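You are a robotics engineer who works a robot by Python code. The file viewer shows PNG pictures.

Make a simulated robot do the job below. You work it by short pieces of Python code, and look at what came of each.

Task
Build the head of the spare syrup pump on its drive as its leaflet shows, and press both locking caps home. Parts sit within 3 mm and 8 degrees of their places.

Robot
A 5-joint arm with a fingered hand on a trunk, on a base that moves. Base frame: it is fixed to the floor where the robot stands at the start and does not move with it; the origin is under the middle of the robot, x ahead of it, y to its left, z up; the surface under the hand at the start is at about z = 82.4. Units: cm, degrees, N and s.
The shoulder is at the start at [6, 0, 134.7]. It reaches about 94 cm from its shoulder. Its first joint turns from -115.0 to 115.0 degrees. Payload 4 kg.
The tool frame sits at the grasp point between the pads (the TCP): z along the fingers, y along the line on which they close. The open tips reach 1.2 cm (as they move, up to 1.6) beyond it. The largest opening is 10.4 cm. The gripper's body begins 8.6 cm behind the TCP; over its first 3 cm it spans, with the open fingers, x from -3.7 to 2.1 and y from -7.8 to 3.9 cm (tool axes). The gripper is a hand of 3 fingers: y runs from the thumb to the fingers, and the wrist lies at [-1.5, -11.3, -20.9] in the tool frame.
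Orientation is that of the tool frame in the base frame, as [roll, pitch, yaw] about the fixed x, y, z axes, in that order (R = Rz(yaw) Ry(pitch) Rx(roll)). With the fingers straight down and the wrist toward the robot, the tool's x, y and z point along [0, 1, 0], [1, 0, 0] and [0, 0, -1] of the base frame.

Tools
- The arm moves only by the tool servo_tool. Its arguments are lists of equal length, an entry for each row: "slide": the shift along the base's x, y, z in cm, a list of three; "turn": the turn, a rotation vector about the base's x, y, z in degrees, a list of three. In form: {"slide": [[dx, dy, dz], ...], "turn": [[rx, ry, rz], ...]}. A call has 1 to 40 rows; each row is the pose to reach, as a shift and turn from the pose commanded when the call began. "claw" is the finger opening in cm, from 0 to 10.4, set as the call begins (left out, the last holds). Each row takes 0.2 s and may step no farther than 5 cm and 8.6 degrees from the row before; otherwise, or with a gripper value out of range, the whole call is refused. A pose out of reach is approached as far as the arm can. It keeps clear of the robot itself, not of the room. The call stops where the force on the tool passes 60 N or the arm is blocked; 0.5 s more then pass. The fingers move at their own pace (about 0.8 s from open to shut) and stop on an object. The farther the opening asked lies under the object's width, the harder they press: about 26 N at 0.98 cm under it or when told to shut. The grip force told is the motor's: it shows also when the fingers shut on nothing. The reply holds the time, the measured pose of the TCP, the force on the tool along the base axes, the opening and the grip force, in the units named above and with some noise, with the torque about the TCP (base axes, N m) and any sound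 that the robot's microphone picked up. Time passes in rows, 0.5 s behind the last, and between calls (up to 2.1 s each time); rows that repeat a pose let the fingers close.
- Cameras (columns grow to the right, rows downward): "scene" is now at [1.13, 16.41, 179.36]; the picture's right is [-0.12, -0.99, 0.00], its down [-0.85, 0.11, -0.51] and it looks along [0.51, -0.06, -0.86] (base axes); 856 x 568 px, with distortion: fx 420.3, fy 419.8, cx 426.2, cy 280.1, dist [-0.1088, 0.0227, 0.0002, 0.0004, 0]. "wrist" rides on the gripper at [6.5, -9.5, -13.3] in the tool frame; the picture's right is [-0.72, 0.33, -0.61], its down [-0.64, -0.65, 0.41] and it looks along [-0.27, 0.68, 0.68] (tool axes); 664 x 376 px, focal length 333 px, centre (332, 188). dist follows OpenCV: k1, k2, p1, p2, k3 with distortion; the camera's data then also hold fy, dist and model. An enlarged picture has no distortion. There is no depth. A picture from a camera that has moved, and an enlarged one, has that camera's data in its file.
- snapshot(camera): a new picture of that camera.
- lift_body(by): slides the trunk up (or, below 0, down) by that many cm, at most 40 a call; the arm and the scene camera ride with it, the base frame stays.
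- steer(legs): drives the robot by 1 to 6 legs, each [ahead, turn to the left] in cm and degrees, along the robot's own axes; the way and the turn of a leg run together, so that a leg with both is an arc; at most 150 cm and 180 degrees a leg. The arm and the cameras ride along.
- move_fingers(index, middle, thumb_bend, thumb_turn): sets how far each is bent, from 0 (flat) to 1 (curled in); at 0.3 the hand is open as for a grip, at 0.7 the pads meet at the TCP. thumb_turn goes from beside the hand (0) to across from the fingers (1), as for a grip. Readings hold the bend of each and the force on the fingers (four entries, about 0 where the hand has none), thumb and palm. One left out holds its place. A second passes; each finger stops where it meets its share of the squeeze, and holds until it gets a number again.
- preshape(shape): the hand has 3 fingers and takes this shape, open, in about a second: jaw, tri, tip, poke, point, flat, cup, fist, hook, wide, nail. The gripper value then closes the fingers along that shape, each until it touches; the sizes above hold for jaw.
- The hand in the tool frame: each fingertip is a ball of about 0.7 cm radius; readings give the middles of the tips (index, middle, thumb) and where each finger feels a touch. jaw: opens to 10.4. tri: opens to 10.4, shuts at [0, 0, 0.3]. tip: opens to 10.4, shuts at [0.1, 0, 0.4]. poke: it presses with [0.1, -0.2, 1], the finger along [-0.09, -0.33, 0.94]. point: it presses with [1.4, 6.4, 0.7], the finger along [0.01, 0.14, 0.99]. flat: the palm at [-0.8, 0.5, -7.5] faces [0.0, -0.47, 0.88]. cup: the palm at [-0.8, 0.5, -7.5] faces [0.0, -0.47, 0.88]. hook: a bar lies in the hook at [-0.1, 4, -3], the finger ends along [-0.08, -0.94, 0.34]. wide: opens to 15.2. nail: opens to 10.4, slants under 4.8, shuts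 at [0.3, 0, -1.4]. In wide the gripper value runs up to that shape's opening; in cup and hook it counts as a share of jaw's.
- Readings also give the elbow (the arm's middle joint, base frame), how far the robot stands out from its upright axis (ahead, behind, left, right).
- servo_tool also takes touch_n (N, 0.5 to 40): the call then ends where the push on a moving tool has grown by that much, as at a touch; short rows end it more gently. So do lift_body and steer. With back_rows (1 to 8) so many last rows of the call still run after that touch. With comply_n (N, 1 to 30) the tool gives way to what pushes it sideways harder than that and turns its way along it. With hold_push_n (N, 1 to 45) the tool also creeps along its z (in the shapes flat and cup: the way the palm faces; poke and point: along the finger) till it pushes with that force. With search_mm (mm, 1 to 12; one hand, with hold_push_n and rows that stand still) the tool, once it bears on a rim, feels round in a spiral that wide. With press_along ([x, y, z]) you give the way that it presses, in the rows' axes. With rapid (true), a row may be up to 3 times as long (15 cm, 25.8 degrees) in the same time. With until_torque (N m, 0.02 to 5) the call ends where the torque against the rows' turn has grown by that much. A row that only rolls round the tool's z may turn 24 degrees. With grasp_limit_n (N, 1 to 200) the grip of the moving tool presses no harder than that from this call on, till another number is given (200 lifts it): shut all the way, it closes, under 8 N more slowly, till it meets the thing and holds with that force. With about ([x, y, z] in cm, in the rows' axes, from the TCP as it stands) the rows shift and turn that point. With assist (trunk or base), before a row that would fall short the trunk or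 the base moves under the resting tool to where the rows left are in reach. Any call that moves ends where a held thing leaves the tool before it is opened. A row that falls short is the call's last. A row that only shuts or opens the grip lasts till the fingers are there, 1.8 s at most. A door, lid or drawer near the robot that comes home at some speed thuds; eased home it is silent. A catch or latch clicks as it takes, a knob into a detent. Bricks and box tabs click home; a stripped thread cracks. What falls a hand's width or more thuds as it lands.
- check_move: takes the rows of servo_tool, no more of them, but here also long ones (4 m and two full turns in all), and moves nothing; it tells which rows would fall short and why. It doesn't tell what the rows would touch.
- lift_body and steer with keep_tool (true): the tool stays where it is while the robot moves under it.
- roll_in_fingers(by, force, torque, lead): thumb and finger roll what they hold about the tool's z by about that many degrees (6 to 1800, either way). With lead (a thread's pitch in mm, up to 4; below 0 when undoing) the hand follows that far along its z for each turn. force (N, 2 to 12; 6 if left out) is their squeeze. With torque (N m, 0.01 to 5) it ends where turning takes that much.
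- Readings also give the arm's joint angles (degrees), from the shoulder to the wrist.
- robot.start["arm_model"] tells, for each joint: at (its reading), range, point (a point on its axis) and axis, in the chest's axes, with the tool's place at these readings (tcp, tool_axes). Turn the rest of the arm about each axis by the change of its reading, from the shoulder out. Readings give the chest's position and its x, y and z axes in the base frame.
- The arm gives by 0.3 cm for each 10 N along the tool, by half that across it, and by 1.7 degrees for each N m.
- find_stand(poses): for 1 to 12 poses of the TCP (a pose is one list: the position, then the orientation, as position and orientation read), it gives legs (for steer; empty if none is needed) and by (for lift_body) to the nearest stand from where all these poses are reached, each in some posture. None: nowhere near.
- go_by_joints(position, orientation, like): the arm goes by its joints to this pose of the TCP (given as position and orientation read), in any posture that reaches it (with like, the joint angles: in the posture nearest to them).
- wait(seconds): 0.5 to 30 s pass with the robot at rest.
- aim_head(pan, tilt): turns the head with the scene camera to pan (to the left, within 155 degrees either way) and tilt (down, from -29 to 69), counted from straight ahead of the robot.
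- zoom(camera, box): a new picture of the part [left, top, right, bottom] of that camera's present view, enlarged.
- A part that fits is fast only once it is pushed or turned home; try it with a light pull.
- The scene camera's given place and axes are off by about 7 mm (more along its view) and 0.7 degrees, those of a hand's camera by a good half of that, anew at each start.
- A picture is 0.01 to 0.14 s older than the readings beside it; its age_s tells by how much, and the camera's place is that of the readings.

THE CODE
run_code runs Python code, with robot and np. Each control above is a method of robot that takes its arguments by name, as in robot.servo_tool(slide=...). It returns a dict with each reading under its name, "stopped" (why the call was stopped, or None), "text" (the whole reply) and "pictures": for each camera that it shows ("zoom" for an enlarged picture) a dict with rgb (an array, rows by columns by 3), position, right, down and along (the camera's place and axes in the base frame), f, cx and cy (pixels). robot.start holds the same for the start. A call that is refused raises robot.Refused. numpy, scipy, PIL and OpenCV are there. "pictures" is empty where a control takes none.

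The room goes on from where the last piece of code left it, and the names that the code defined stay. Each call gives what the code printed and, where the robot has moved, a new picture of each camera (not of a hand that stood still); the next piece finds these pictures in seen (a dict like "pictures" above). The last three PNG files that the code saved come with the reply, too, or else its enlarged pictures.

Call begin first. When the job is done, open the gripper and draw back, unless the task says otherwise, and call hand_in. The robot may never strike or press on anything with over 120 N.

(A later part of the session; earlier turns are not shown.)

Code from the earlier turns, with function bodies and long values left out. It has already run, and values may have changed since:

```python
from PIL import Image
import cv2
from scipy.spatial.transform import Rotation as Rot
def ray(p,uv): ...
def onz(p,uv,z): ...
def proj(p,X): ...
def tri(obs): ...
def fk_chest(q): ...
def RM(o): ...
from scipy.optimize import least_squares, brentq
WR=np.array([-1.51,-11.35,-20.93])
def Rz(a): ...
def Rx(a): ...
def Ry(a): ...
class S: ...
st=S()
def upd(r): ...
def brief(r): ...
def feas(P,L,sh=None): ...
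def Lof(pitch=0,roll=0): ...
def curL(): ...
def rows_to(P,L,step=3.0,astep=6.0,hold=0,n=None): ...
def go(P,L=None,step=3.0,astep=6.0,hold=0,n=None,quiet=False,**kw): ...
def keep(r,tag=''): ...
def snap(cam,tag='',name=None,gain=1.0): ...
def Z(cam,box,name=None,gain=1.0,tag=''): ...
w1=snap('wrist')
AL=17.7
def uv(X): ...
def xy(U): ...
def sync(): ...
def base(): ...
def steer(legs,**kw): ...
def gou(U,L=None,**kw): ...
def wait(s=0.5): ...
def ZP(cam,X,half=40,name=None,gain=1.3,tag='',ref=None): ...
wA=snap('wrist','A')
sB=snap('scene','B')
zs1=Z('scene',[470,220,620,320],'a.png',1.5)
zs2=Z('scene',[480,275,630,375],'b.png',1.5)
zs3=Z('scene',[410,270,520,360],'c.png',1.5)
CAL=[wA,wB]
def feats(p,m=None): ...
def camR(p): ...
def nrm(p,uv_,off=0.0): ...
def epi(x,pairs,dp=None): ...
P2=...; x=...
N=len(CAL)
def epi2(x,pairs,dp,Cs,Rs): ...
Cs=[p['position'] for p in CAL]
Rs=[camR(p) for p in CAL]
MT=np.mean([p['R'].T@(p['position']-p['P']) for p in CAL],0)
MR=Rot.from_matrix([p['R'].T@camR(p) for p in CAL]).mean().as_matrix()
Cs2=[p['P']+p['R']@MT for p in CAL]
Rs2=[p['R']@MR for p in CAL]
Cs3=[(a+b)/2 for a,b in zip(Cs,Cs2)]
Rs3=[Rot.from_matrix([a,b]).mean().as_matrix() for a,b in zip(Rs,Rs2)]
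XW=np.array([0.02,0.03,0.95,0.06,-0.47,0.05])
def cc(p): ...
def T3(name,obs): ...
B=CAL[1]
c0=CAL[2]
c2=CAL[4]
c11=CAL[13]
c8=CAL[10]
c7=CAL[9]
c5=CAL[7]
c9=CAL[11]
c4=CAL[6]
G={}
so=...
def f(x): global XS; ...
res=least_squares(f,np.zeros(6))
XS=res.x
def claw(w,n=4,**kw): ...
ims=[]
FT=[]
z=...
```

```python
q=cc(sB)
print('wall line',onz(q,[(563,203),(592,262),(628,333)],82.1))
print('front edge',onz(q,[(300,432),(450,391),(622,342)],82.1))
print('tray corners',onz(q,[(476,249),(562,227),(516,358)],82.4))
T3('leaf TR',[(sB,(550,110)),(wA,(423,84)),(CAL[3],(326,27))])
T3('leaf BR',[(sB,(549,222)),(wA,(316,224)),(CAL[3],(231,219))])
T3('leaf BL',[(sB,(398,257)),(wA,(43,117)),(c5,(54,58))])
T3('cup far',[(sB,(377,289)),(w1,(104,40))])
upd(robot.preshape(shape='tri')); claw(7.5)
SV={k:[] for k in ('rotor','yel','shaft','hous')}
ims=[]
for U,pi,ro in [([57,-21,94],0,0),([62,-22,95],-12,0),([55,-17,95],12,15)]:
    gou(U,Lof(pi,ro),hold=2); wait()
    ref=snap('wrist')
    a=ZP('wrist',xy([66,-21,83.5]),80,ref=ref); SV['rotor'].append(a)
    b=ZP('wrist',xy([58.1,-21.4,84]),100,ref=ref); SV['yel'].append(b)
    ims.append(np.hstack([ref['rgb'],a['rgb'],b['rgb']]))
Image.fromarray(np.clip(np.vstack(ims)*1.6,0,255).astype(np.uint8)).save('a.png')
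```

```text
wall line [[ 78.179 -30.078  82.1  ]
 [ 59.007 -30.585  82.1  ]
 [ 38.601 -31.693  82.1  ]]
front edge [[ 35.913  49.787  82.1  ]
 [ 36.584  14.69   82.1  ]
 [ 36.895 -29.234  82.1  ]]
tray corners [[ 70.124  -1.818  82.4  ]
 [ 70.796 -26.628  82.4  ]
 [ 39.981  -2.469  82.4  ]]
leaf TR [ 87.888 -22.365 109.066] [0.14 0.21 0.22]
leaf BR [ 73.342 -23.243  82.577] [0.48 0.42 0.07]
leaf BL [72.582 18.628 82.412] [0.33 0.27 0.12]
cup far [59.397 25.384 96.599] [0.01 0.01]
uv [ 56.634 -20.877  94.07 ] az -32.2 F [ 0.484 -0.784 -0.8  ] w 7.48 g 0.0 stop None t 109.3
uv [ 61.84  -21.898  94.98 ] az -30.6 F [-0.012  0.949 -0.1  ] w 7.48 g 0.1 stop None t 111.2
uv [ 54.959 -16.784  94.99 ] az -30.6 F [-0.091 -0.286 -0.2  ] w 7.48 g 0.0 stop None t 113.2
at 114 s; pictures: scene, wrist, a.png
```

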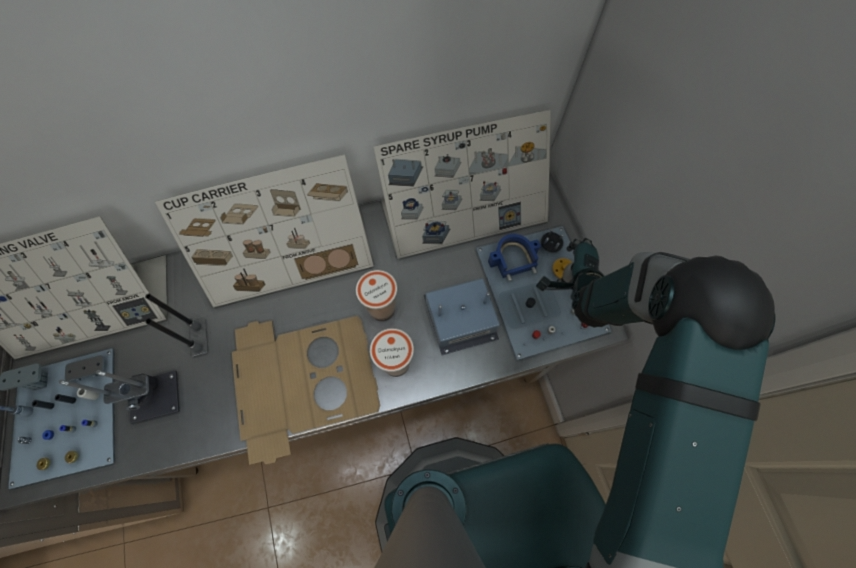

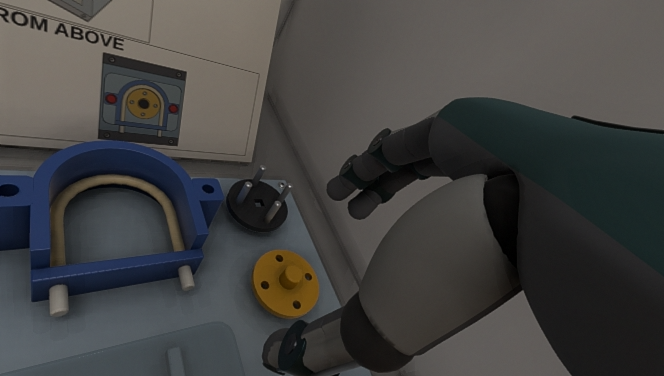

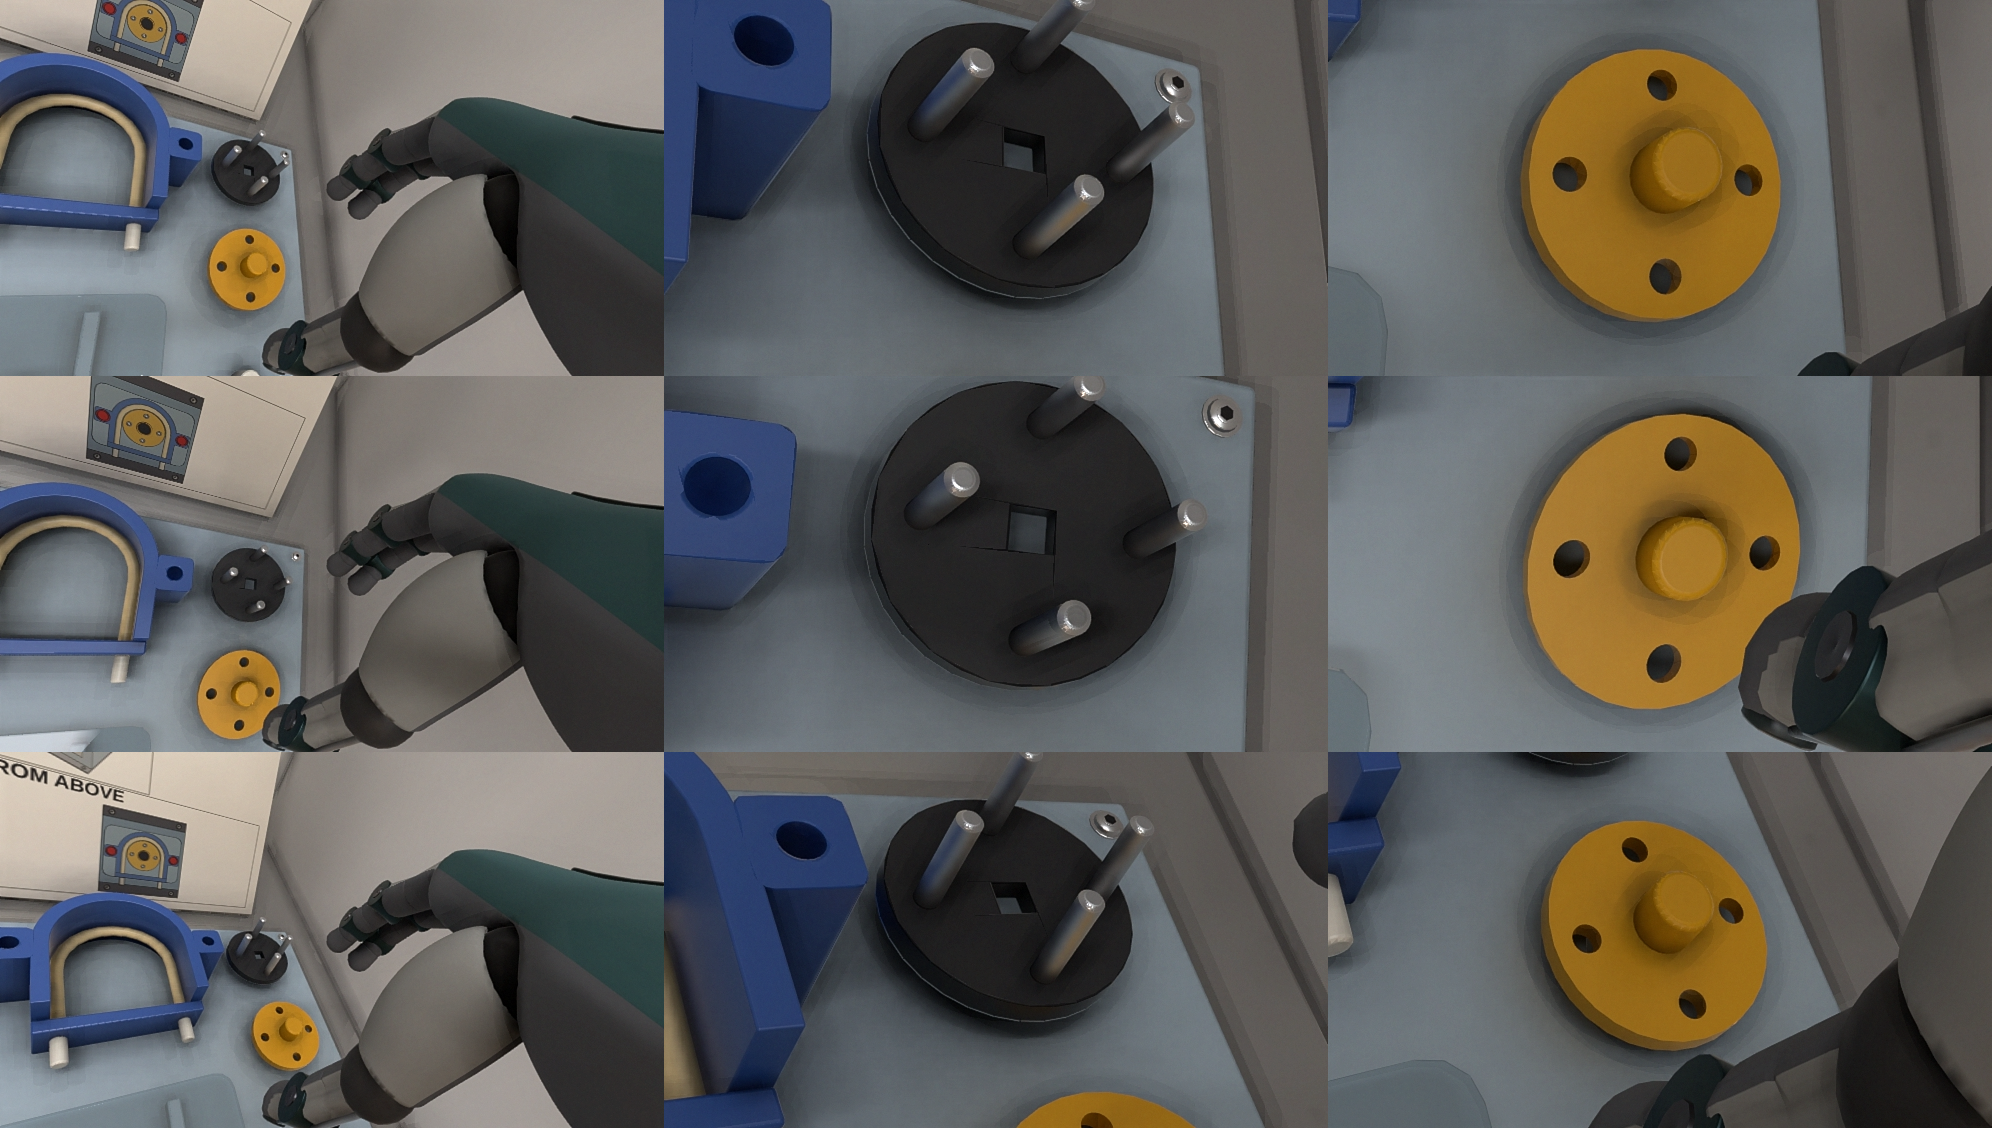

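```python
def TG(name,views_,pts,ox):
    return T3(name,[(p,(q[0]-ox,q[1]-376*i)) for i,(p,q) in enumerate(zip(views_,pts)) if q is not None])
rv=SV['rotor'];yv=SV['yel']
pins=np.array([TG('pinL',rv,[(977,63),(962,479),(969,820)],664),TG('pinF',rv,[(1088,189),(1074,616),(1092,900)],664),TG('pinR',rv,[(1182,117),(1193,515),(1142,824)],664),TG('pinB',rv,[(1078,-3),(1091,386),None],664)])
hc=np.array([TG('h',rv,p,664) for p in zip([(1002,126),(1045,135),(1048,174),(1003,167)],[(1010,504),(1057,511),(1055,556),(1007,549)],[(990,883),(1026,882),(1038,913),(1001,914)])])
def sq(P):
    c=P.mean(0);d=P-c;zc=(d[:,0]+1j*d[:,1]); return c,np.abs(zc).mean().round(3),(np.degrees(np.angle((zc**4).sum()))/4).round(2)
print('pins',sq(pins),'hole corners',sq(hc))
yh=np.array([TG('y',yv,p,1328) for p in zip([(1661,84),(1569,174),(1748,179),(1665,276)],[(1680,453),(1571,558),(1764,552),(1663,662)],[(1634,849),(1586,938),(1730,910),(1692,1003)])])
print('yellow',sq(yh)); TG('yk',yv,[(1689,166),(1688,560),(1686,902)],1328)
print('rotor rim',np.linalg.norm(onz(cc(rv[1]),[(872-664,540-376),(1176-664,540-376),(1024-664,684-376)],hc[:,2].mean())-hc.mean(0),axis=1))
print('yel rim',np.linalg.norm(onz(cc(yv[0]),[(1530-1328,170),(1781-1328,190),(1650-1328,49)],yh[:,2].mean())-yh.mean(0),axis=1))
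gou([52,-8,103],Lof(0,0))
ims=[];SV['dr']=[]
for U,pi,ro in [([48,5,101],0,0),([54,3,101],-12,0),([45,7,101],10,15)]:
    gou(U,Lof(pi,ro),hold=2); wait()
    ref=snap('wrist'); SV['dr'].append(ref)
    a=ZP('wrist',xy([53.4,7.3,89.3]),55,ref=ref); SV['shaft'].append(a)
    b=ZP('wrist',xy([53.4,7.3,90.5]),170,ref=ref); SV['hous'].append(b)
    ims.append(np.hstack([ref['rgb'],a['rgb'],b['rgb']]))
Image.fromarray(np.clip(np.vstack(ims)*1.4,0,255).astype(np.uint8)).save('a.png')
```

```text
pinL [ 66.575 -19.284  86.794] [0.08 0.04 0.09]
pinF [ 64.517 -21.442  86.806] [0.08 0.03 0.08]
pinR [ 66.638 -23.494  86.824] [0.11 0.03 0.12]
pinB [ 68.808 -21.449  86.541] [0.04 0.04]
h [ 67.026 -20.907  84.206] [0.06 0.02 0.06]
h [ 67.04  -21.812  84.24 ] [0.05 0.03 0.07]
h [ 66.17  -21.874  84.207] [0.06 0.03 0.08]
h [ 66.166 -20.961  84.146] [0.08 0.02 0.09]
pins (array([ 66.635, -21.417,  86.741]), np.float64(2.125), np.float64(0.36)) hole corners (array([ 66.601, -21.389,  84.2  ]), np.float64(0.628), np.float64(-42.7))
y [ 60.698 -21.501  84.128] [0.07 0.03 0.08]
y [ 58.539 -19.455  84.117] [0.09 0.03 0.09]
y [ 58.644 -23.652  84.134] [0.08 0.02 0.08]
y [ 56.49  -21.603  84.139] [0.09 0.02 0.08]
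yellow (array([ 58.593, -21.553,  84.129]), np.float64(2.102), np.float64(1.41))
yk [ 58.527 -21.562  85.347] [0.08 0.03 0.06]
rotor rim [2.922 2.981 2.909]
yel rim [2.913 2.992 2.853]
uv [ 52.047  -7.95  103.01 ] az -23.3 F [-0.278 -0.541 -0.1  ] w 7.48 g 0.0 stop None t 115.2
uv [ 47.983   5.103 101.27 ] az -10.6 F [ 0.407  0.29  -1.1  ] w 7.48 g 0.1 stop None t 117.0
uv [ 53.966   3.162 101.09 ] az -11.5 F [-0.03  -0.095  0.5  ] w 7.48 g 0.0 stop None t 118.9
uv [ 45.094   7.232 101.25 ] az -9.7 F [-0.022 -0.728 -0.1  ] w 7.48 g 0.1 stop None t 120.9
at 121 s; pictures: scene, wrist, a.png
```

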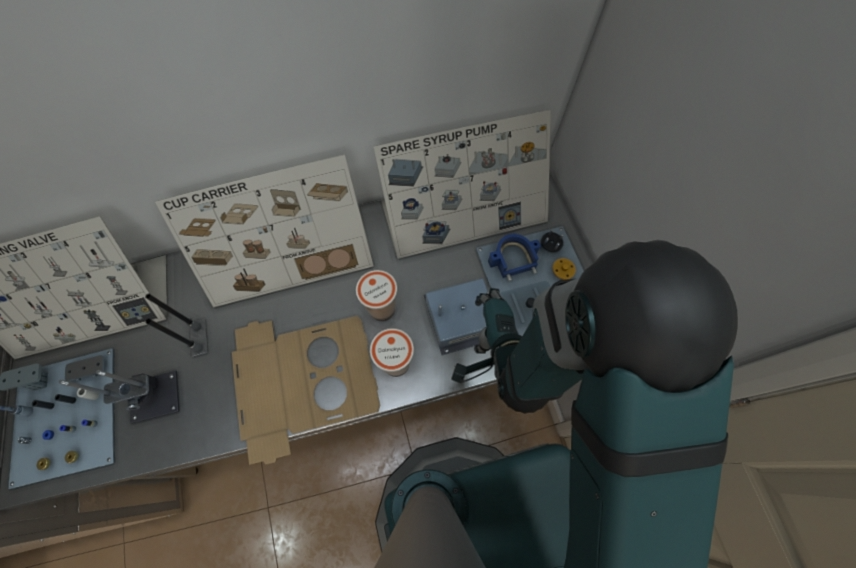

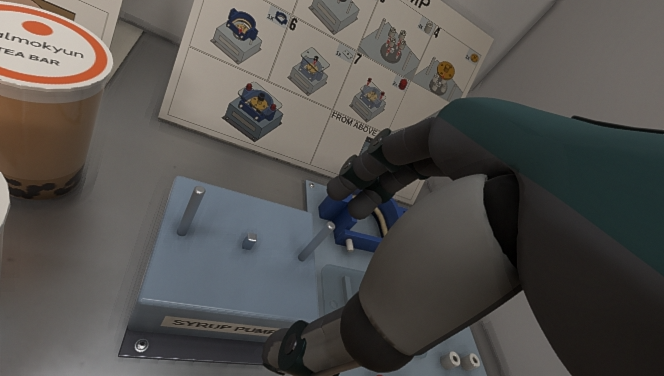

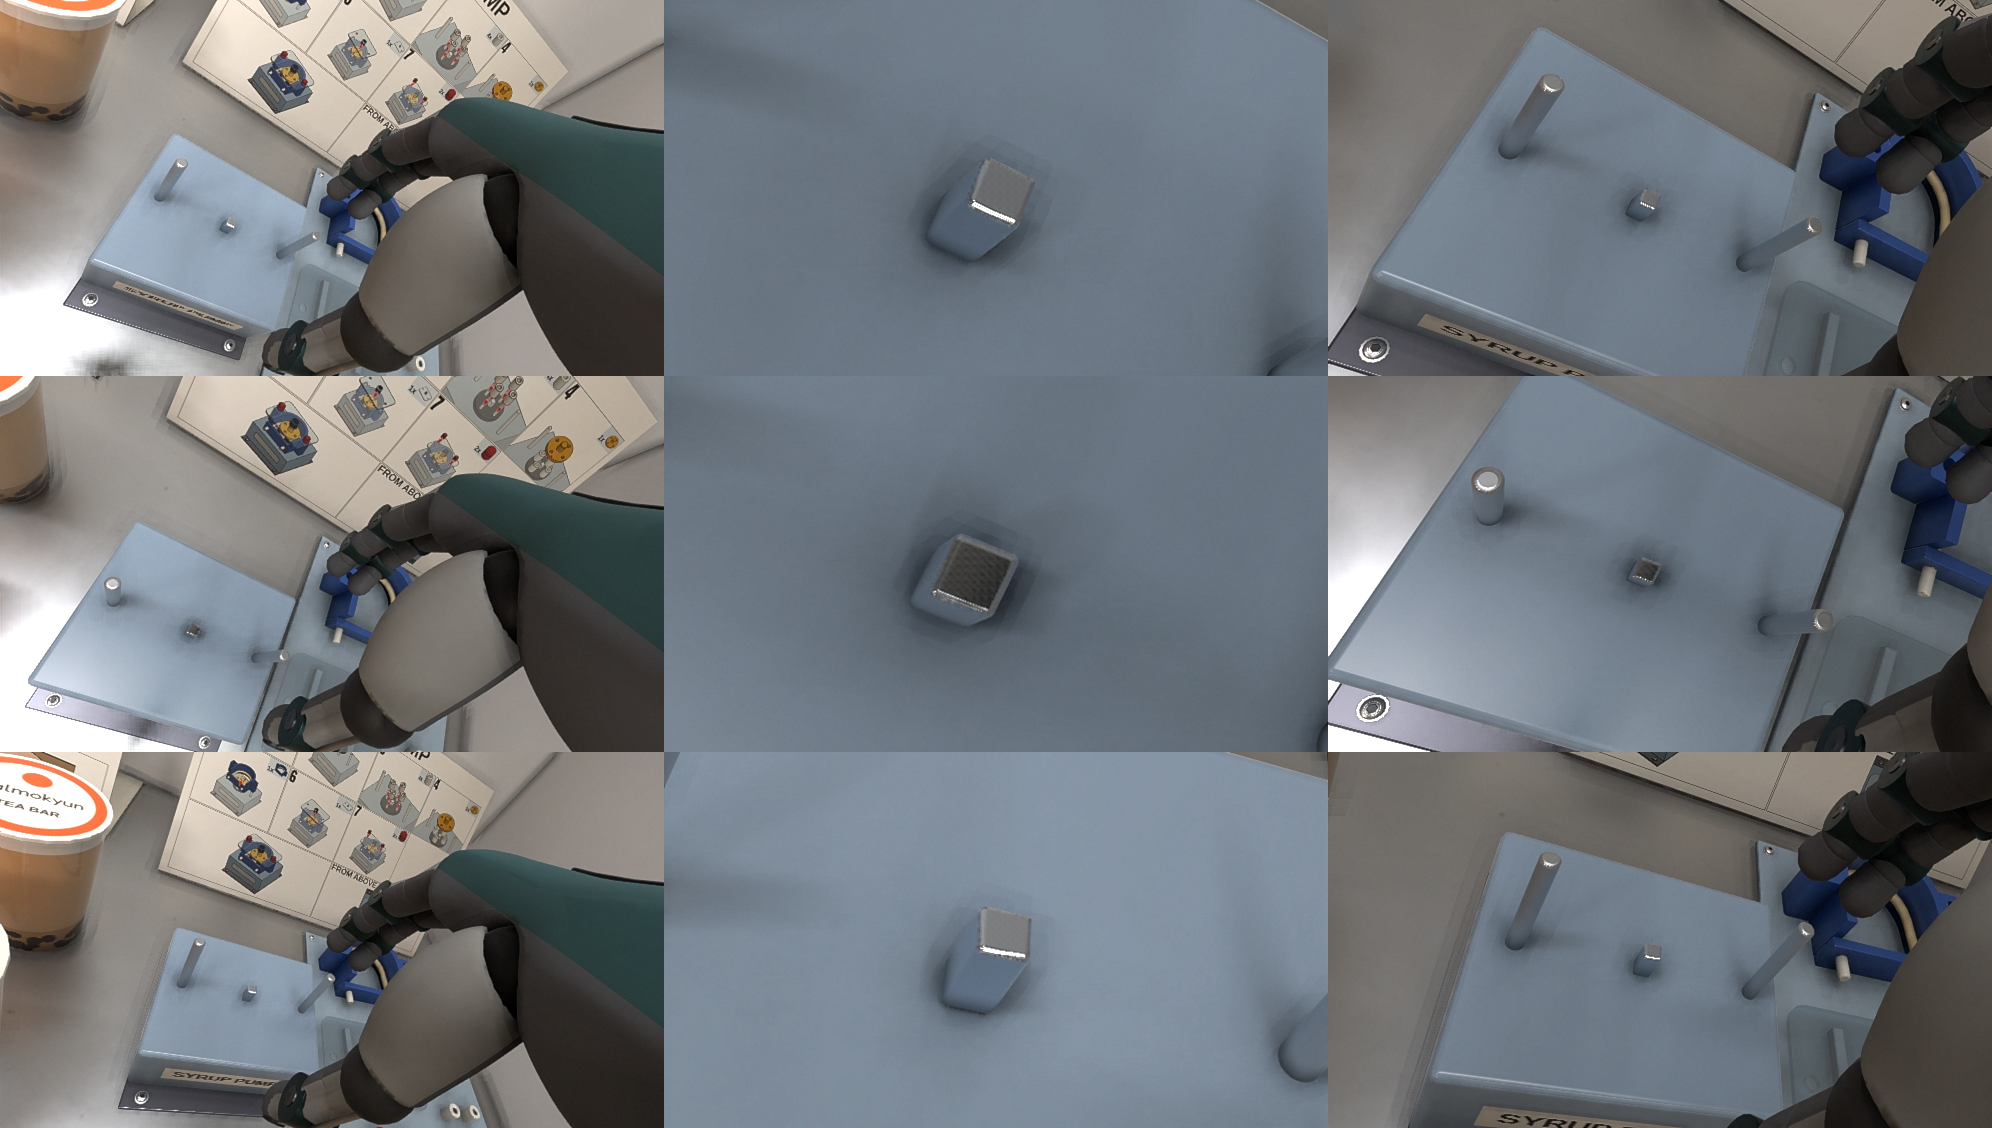

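```python
sv=SV['shaft'];dv=SV['hous']
shc=np.array([TG('s',sv,p,664) for p in zip([(988,159),(1034,180),(1016,220),(971,201)],[(957,535),(1018,558),(995,614),(934,591)],[(983,908),(1031,914),(1028,953),(980,947)])])
print(sq(shc))
pL=TG('pL',dv,[(1552,81),(1488,480),(1550,859)],1328);pR=TG('pR',dv,[(1815,224),(1824,621),(1806,929)],1328)
bL=TG('bL',dv,[(1510,148),(1488,510),(1516,940)],1328);bR=TG('bR',dv,[(1745,263),(1769,624),(1750,991)],1328)
cFL=TG('cFL',dv,[(1378,271),(1334,665),(1437,1075)],1328)
cBL=T3('cBL',[(dv[0],(1539-1328,28)),(dv[2],(1504-1328,832-752)),(SV['dr'][1],(135,522-376))])
TG('shaft base FL',sv,[(927,239),(910,603),(943,1003)],664)
print((pL+pR)/2,np.linalg.norm(pL-pR),np.degrees(np.arctan2(*(pL-pR)[1::-1]))-90)
# rotor lower rim height
for i,pt in enumerate([(1030,297),(900,628),(1030,1021)]):
    for z in (82.4,83,83.3,83.6): print(i,z,np.linalg.norm((onz(cc(rv[i]),(pt[0]-664,pt[1]-376*i),z)-hc.mean(0))[:2]).round(2),end='; ')
    print()
```

```text
s [53.696  7.714 89.8  ] [0.07 0.04 0.03]
s [53.727  7.017 89.865] [0.06 0.01 0.05]
s [53.056  6.996 89.874] [0.03 0.03 0.05]
s [53.028  7.673 89.801] [0.06 0.01 0.04]
(array([53.376,  7.35 , 89.835]), np.float64(0.48), np.float64(-42.45))
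pL [53.247 12.826 93.971] [0.02 0.01 0.02]
pR [53.509  1.846 93.926] [0.04 0.03 0.06]
bL [53.306 12.841 88.324] [0.09 0.1  0.03]
bR [53.571  1.778 88.216] [0.07 0.02 0.04]
cFL [47.424 14.097 87.77 ] [0.02 0.03 0.03]
cBL [58.962 14.542 88.3  ] [0.11 0.08 0.03]
shaft base FL [53.009  7.683 88.276] [0.06 0.03 0.04]
[53.378  7.336 93.948] 10.982658939157933 1.3685818278541149
0 82.4 2.58; 0 83 2.77; 0 83.3 2.88; 0 83.6 3.0; 
1 82.4 2.53; 1 83 2.71; 1 83.3 2.79; 1 83.6 2.88; 
2 82.4 2.14; 2 83 2.46; 2 83.3 2.65; 2 83.6 2.85;
at 121 s; pictures: none, as the robot has not moved
```

```python
SH=np.array([53.38,7.34,89.85]); DY=1.37; DZ=88.25
PL=np.array([53.25,12.84,93.95]);PR=np.array([53.51,1.84,93.95])
ROT=np.array([66.61,-21.40,84.2]); YEL=np.array([58.59,-21.55,84.13])
def est(p=None):
    """best estimate of the TCP (uv frame) and its rotation"""
    p=p or snap('wrist')
    Rc=camR(p)@MR.T; R=Rot.from_matrix([Rc,p['R']]).mean().as_matrix()
    P=((p['position']-R@MT)+p['P'])/2
    return uv(P),Rz(-AL)@R
def circ(c,r,n=48,R=np.eye(3)):
    a=np.linspace(0,2*np.pi,n); return np.array(c)+r*np.c_[np.cos(a),np.sin(a),0*a]@R.T
def draw(p,curves,gain=1.5,q=None,col=(0,255,0)):
    im=np.clip(p['rgb']*float(gain),0,255).astype(np.uint8).copy(); q=q or cc(p)
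    for c in curves:
        u=np.atleast_2d(proj(q,c)); cv2.polylines(im,[np.round(u*16).astype(np.int32)],False,col,1,cv2.LINE_AA,4)
    return im
def save(ims,name='a.png',cols=None):
    cols=cols or len(ims); H=max(i.shape[0] for i in ims);W=max(i.shape[1] for i in ims)
    ims=[np.pad(i,((0,H-i.shape[0]),(0,W-i.shape[1]),(0,0))) for i in ims]
    while len(ims)%cols: ims.append(np.zeros_like(ims[0]))
    Image.fromarray(np.vstack([np.hstack(ims[i:i+cols]) for i in range(0,len(ims),cols)])).save(name)
def rotor_curves(c,yaw,R=None):
    R=Rz(yaw) if R is None else R
    cs=[circ(c,2.97,R=R)]+[circ(c+R@np.array([2.1*np.cos(a),2.1*np.sin(a),2.55]),0.2,R=R) for a in np.arange(4)*np.pi/2]
    cs.append(c+np.array([[1,1,0],[1,-1,0],[-1,-1,0],[-1,1,0],[1,1,0]])*0.445@R.T); return cs
gou([55,-8,102],Lof(0,0))
gou([66.61,-21.4,93],claw=7.6)
gou([66.61,-21.4,88.5],step=1.5,hold=2); wait()
ref=snap('wrist'); print(est(ref)[0], st.r['fingertips'])
a=ZP('wrist',xy(ROT+[0,0,1.5]),140,ref=ref)
b=ZP('scene',xy(ROT+[0,0,2]),60)
save([draw(a,rotor_curves(ROT,1)),draw(b,rotor_curves(ROT,1))])
```

```text
uv [ 55.131  -7.99  102.29 ] az -22.1 F [ 0.602 -0.087  0.2  ] w 7.48 g 0.0 stop None t 123.1
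uv [ 66.499 -21.244  93.08 ] az -28.3 F [-0.541  0.278 -0.1  ] w 7.52 g 0.0 stop None t 125.0
uv [ 66.751 -21.177  88.51 ] az -28.2 F [ 0.632  0.008 -0.3  ] w 7.52 g 0.0 stop None t 126.1
[ 66.761 -21.256  88.513] [[0.91, 4.53, 0.4], [-0.88, 4.45, 0.35], [0.03, -4.53, 0.34]]
at 127 s; pictures: scene, wrist, a.png
```

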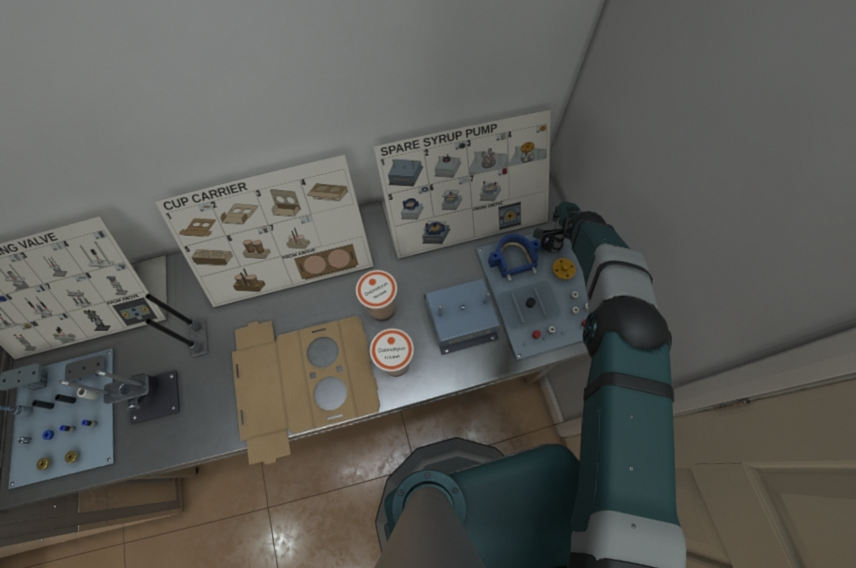

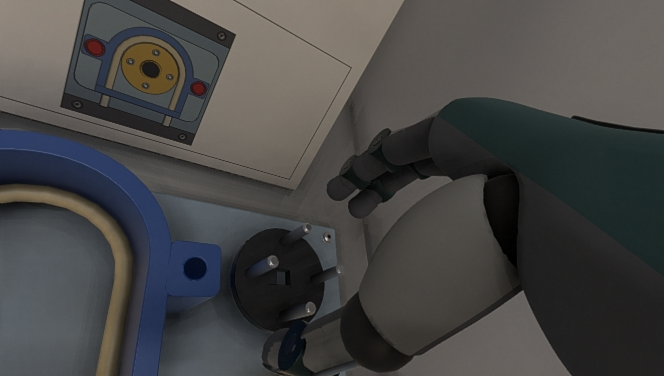

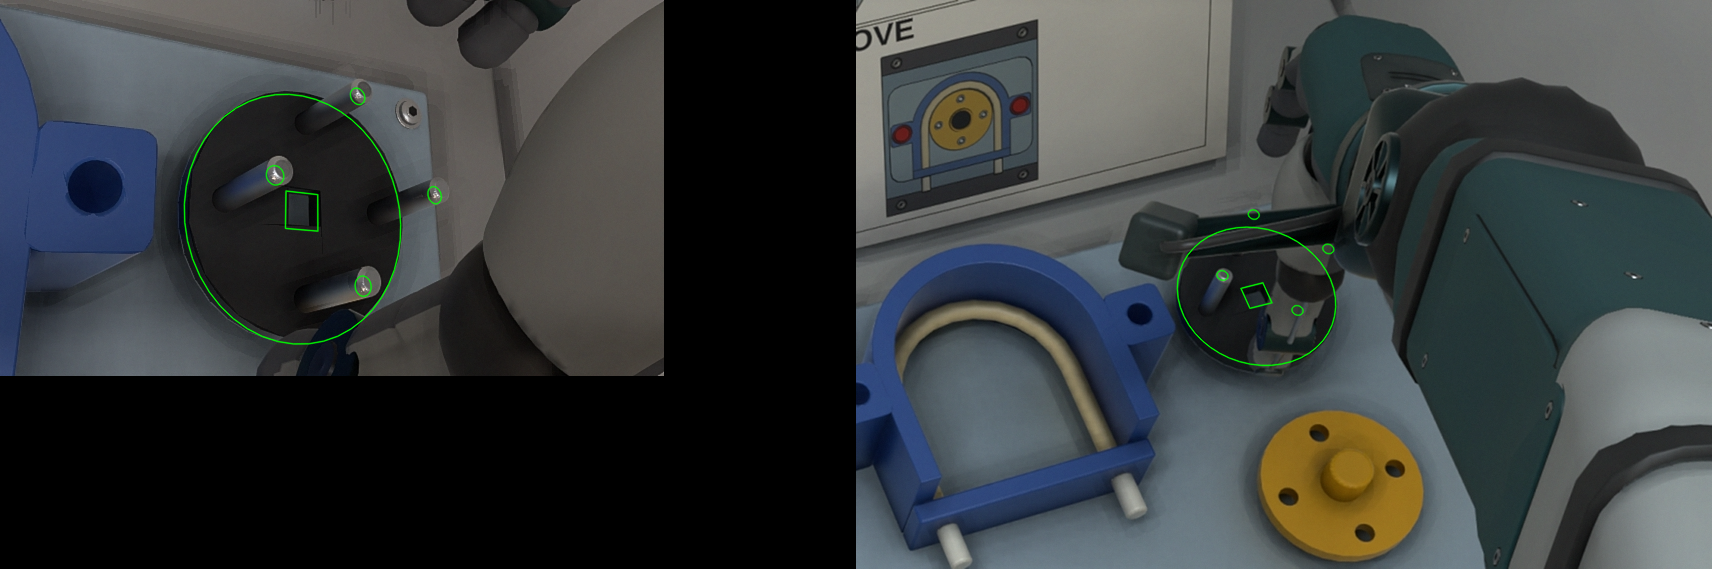

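```python
gou([66.58,-21.45,84.25],step=0.8,hold=2,touch_n=4); wait()
ref=snap('wrist'); print(est(ref), st.r['finger forces'])
a=ZP('wrist',xy(ROT+[0,0,0.8]),150,ref=ref)
save([draw(a,rotor_curves(ROT,1),2.0)])
```

```text
uv [ 66.567 -21.328  84.28 ] az -28.3 F [-0.221 -0.034 -0.9  ] w 7.52 g 0.2 stop None t 128.9
(array([ 66.639, -21.377,  84.305]), array([[ 0.475,  0.88 , -0.001],
       [ 0.88 , -0.475,  0.   ],
       [-0.001, -0.001, -1.   ]])) [0.1, 0.1, 0.0, 0.1, 0.0, 0.0]
at 129 s; pictures: scene, wrist, a.png
```

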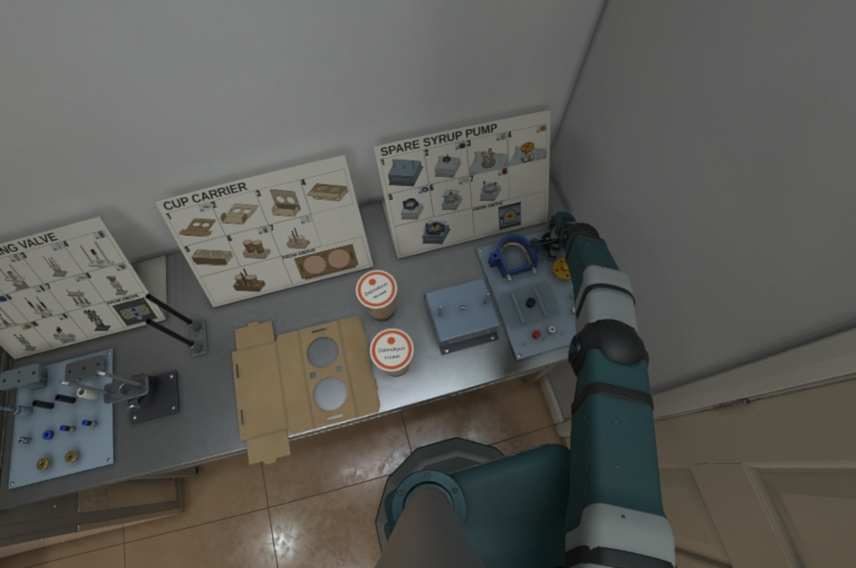

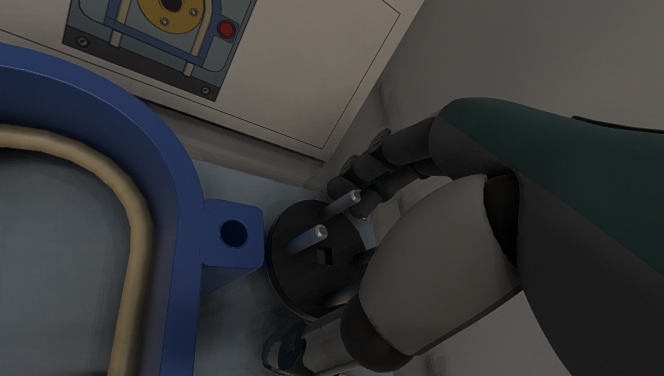

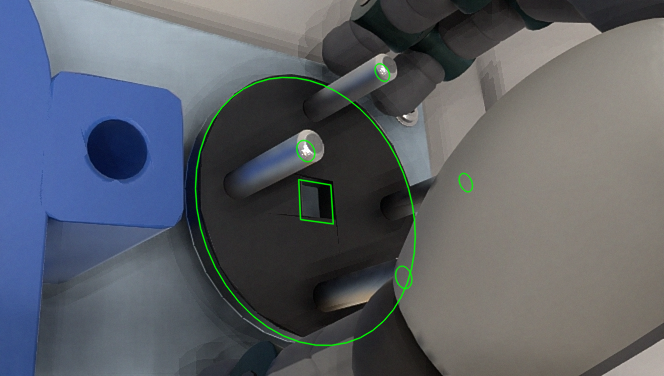

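```python
r=claw(0,3,grasp_limit_n=12); print(r['text']); wait()
ref=snap('wrist'); print(est(ref)[0], st.r['finger forces'])
a=ZP('wrist',xy(ROT+[0,0,0.8]),150,ref=ref)
save([draw(a,rotor_curves(ROT,1),2.0)])
```

```text
time: 131.3
position: [69.92, -0.09, 84.26]
orientation: [-179.9, 0.1, 79.3]
contact_force: [0.1, -0.5, -0.1]
mean force: [0.08, 0.08, 0.12]
ft_torque: [0.01, 0.0, -0.01]
gripper_width: 5.17
grasp_force: 11.9
shape: tri
bend: [0.5, 0.51, 0.5, 1.0]
finger forces: [5.6, 5.8, 0.0, 0.0, 11.3, 0.1]
fingertips: [[0.97, 3.32, 0.32], [-0.88, 3.22, 0.4], [0.0, -3.51, 0.26]]
touch: [[0.81, 2.79, 0.37], [-0.72, 2.78, 0.33], [-0.04, -3.07, 0.37]]
joint angles: [-60.8, 100.1, 0.0, 29.7, 0.0, 13.3, -0.1]
elbow: [29.43, 6.0, 125.21]
joints allow a turn about the tool's z of: [0.0, 0.0]
trunk travel left (down, up): [-86.0, 13.0]
robot x, y, heading: [-4.89, 17.85, -71.8]
stands out: [45.4, 28.6, 70.9, 32.6]
chest position: [-4.71, 17.76, 134.67]
chest axes: [[0.3167, -0.9485, 0.0], [0.9485, 0.3167, -0.0003], [0.0003, 0.0001, 1.0]]
head pan, tilt: [75.0, 66.1]
[ 66.639 -21.378  84.295] [5.6, 5.6, 0.0, 0.0, 11.2, 0.1]
at 132 s; pictures: scene, wrist, a.png
```

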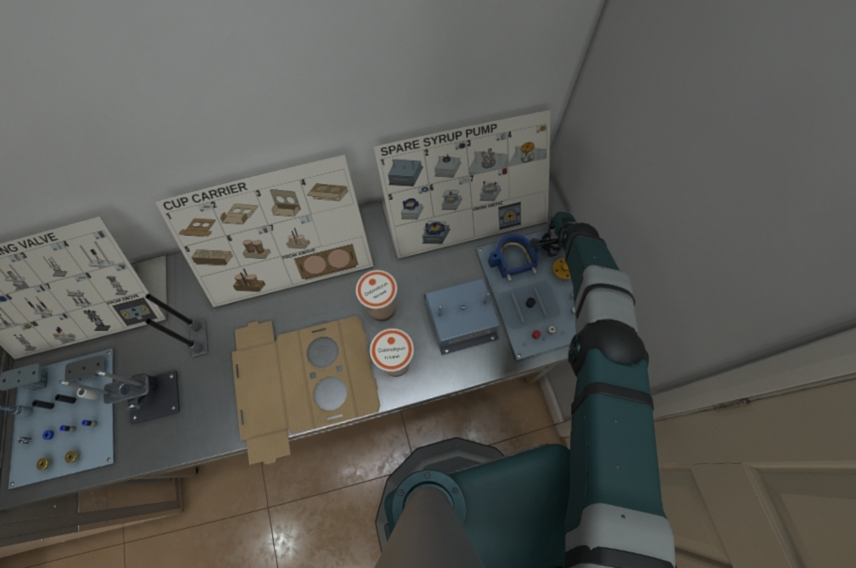

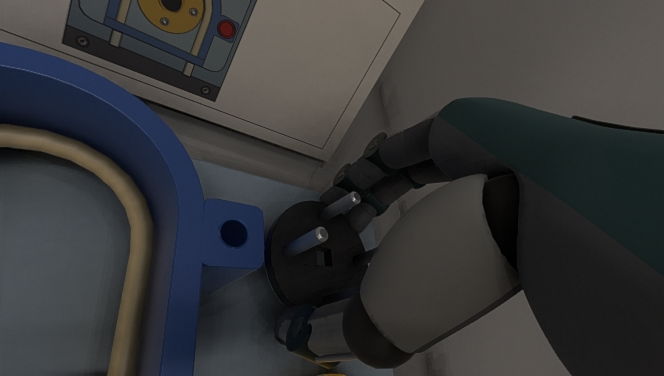

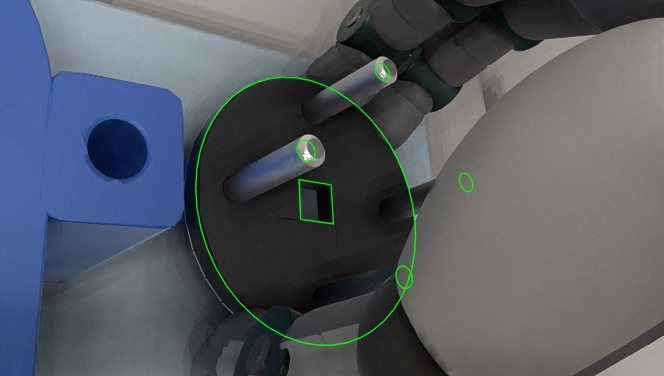

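```python
gP,gR=est(ref); rot_in_tool=gR.T@(ROT-gP); gref=a; print(rot_in_tool)
gou([66.58,-21.45,87.5],step=0.6)
gou([66.58,-21.45,92],step=1.5)
def rail_for(U,az,L=None):
    """how far to drive so that the arm reaches U at azimuth az (table frame)"""
    L=st.L if L is None else L
    W=np.array(U)+Rz(az)@L@WR; s=uv(st.sh); h=uv(st.CA[:,0]); n=np.array([-np.sin(np.radians(az)),np.cos(np.radians(az)),0])
    return float(n@(W-s)/(n@h))
d=rail_for(SH,-28.3); print(d)
gou([53.38,7.34+d,99.5],hold=1)
print(st.r['finger forces'])
steer([[d,0]])
wait()
ref=snap('wrist'); P_,R_=est(ref)
a=Z('wrist',[200,160,420,330]);
save([draw(a,rotor_curves(P_+R_@rot_in_tool,0,R_@gR.T@Rz(1)),2.0)])
```

```text
[-0.034 -0.015  0.095]
uv [ 66.612 -21.384  87.5  ] az -28.4 F [-0.45   0.563 -0.2  ] w 5.17 g 12.8 stop None t 133.4
uv [ 66.561 -21.41   91.92 ] az -28.4 F [-0.689 -0.515 -0.1  ] w 5.17 g 11.9 stop None t 134.4
-21.633653146094648
uv [ 53.536 -14.304  99.41 ] az -28.4 F [0.178 0.888 0.4  ] w 5.16 g 11.9 stop None t 136.2
[5.6, 5.5, 0.0, 0.1, 10.9, 0.1]
t 138.2 P [48.37, 23.21, 99.5] O [-179.9, 0.1, 79.1] F [-0.1, 0.0, -0.5] T [0.02, -0.02, 0.02] w 5.16 g 13.0 stop None
base uv [  0.622  40.235 134.68 ] head -89.47 TCP uv [53.137  7.405 99.5  ] az -28.5 [-11.59, 38.51, -71.9] [38.1, 28.6, 57.9, 32.6]
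at 139 s; pictures: scene, wrist, a.png
```

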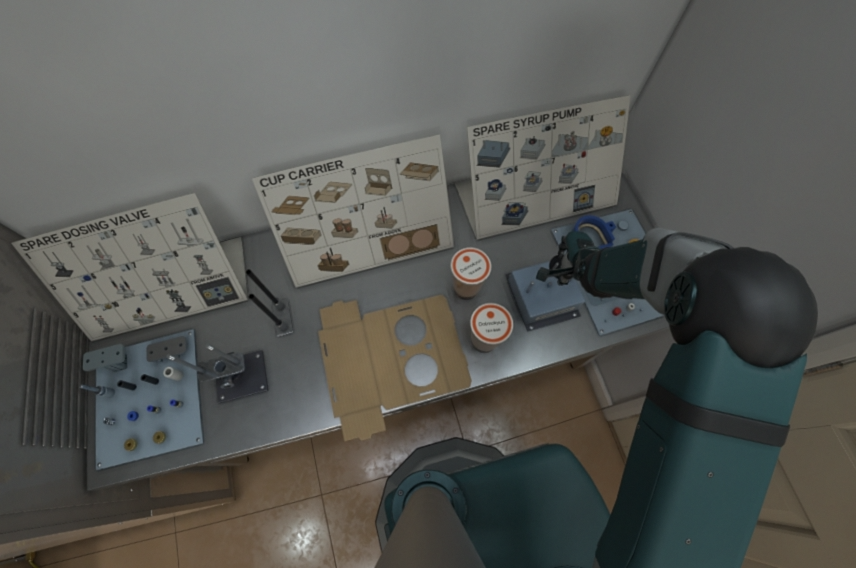

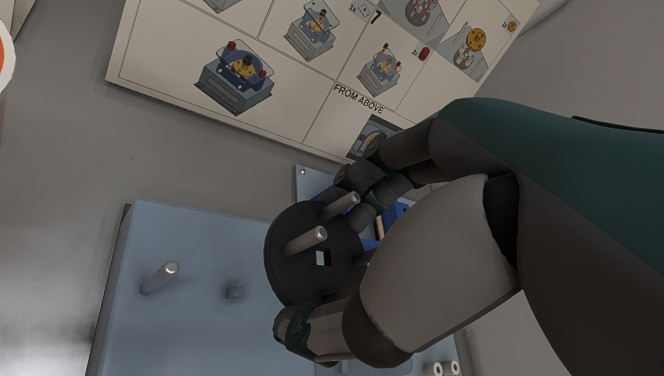

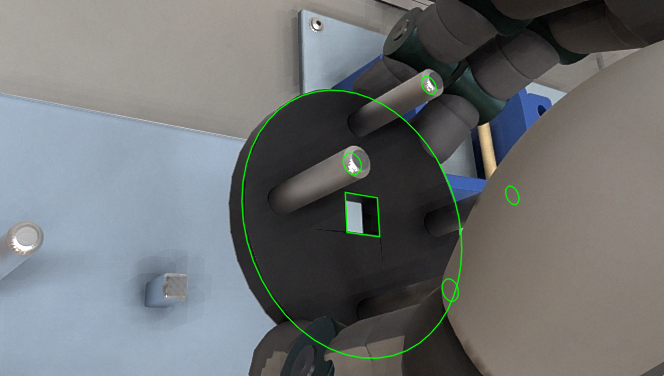

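```python
def drive_curves():
    R=Rz(DY)
    cs=[circ(PL,0.3),circ(PR,0.3),circ([PL[0],PL[1],DZ],0.4),circ([PR[0],PR[1],DZ],0.4)]
    for z,h in ((0,0.34),(DZ-SH[2],0.4)): cs.append(SH+[0,0,z]+np.array([[1,1,0],[1,-1,0],[-1,-1,0],[-1,1,0],[1,1,0]])*h@R.T)
    return cs
ims=[]
for z in (95.3,91.1):
    gou([53.38+0.03,7.34+0.02,z],step=1.0,hold=2,touch_n=4); wait()
    ref=snap('wrist'); P_,R_=est(ref); c=P_+R_@rot_in_tool; print('rotor',c,c-SH,np.degrees(Rot.from_matrix(R_@gR.T).as_rotvec()))
    a=Z('wrist',[140,180,380,340])
    ims.append(draw(a,rotor_curves(c,0,R_@gR.T@Rz(1))+drive_curves(),1.7))
b=ZP('scene',xy(SH),45); ims.append(draw(b,rotor_curves(c,0,R_@gR.T@Rz(1))+drive_curves(),1.7))
save(ims[:2]); save(ims[2:],'b.png')
```

```text
uv [53.356  7.367 95.33 ] az -28.5 F [-0.434 -0.701  0.3  ] w 5.13 g 11.8 stop None t 141.1
rotor [53.344  7.324 95.222] [-0.036 -0.016  5.372] [ 0.011 -0.063 -0.113]
uv [53.396  7.165 90.93 ] az -28.6 F [ 0.945  0.328 -0.8  ] w 5.13 g 12.4 stop None t 143.9
rotor [53.367  7.185 90.869] [-0.013 -0.155  1.019] [ 0.008  0.01  -0.219]
at 144 s; pictures: scene, wrist, a.png, b.png
```

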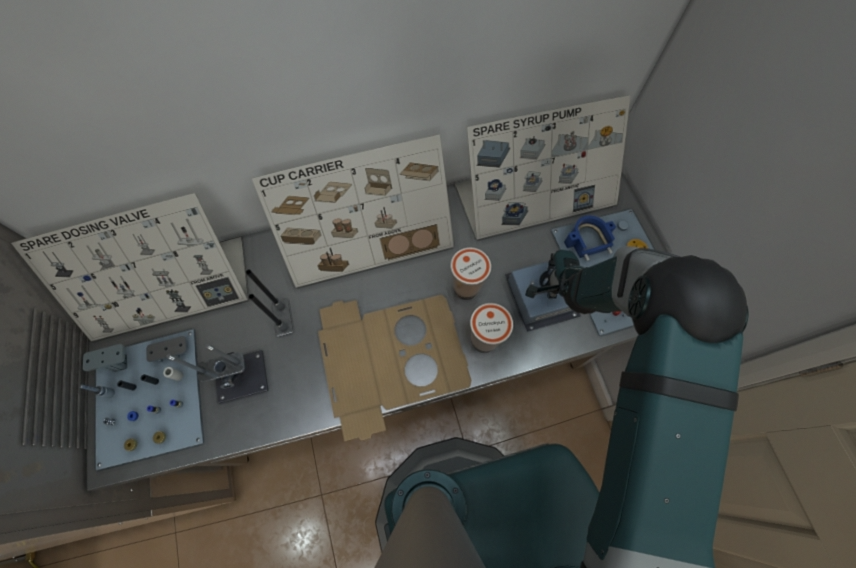

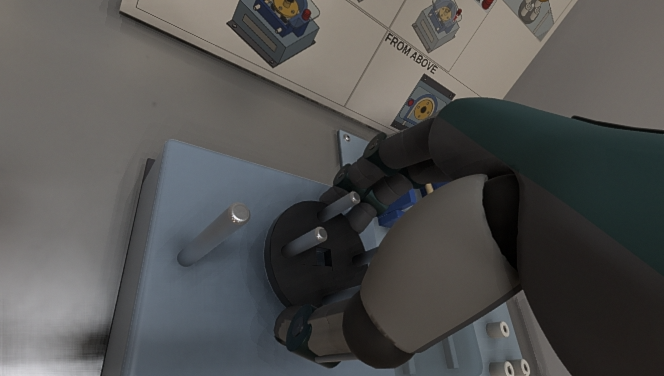

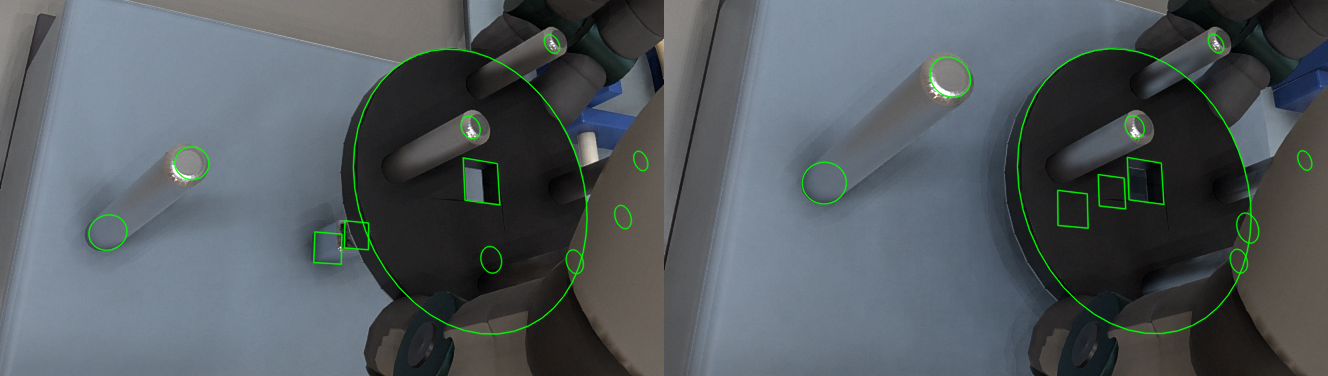

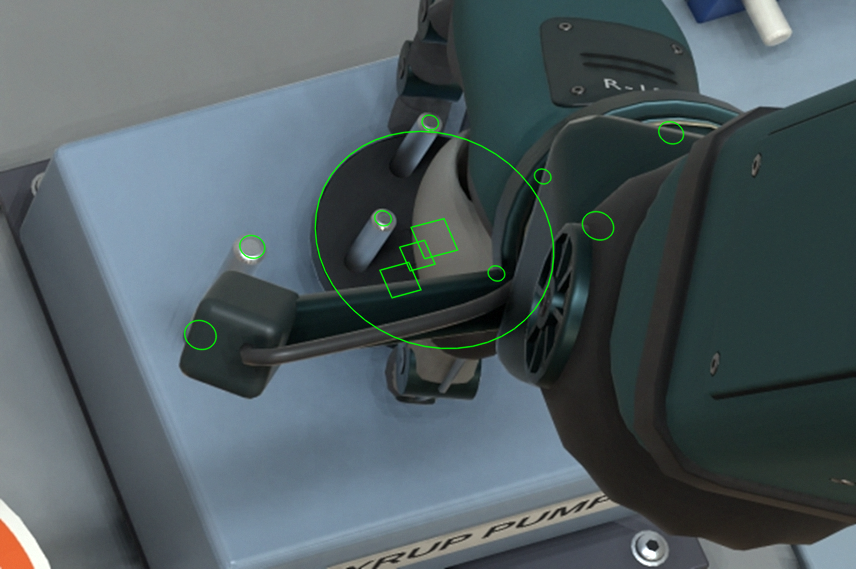

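```python
def nudge(d,hold=2,**kw):
    kw.setdefault('step',0.5)
    return go(st.cP+xy(d),hold=hold,quiet=True,**kw)
def fine(U,off=np.zeros(3),tol=0.05,n=5,usez=True):
    for i in range(n):
        P_,R_=est(); e=np.array(U)-(P_+R_@off)
        if not usez: e[2]=0
        print('  fine err',e)
        if np.linalg.norm(e[:2])<tol and abs(e[2])<2*tol: break
        if i<n-1: nudge(e*0.9); wait()
    return e
fine([53.38,7.35,90.8],rot_in_tool)
a=Z('wrist',[140,180,380,340]); P_,R_=est(); c=P_+R_@rot_in_tool
save([draw(a,rotor_curves(c,0,R_@gR.T@Rz(1))+drive_curves(),1.7)])
```

```text
fine err [ 0.013  0.165 -0.069]
  fine err [-0.037 -0.013 -0.109]
  fine err [-0.12   0.046  0.06 ]
  fine err [ 0.128 -0.027  0.081]
  fine err [ 0.072 -0.133 -0.151]
at 149 s; pictures: scene, wrist, a.png
```

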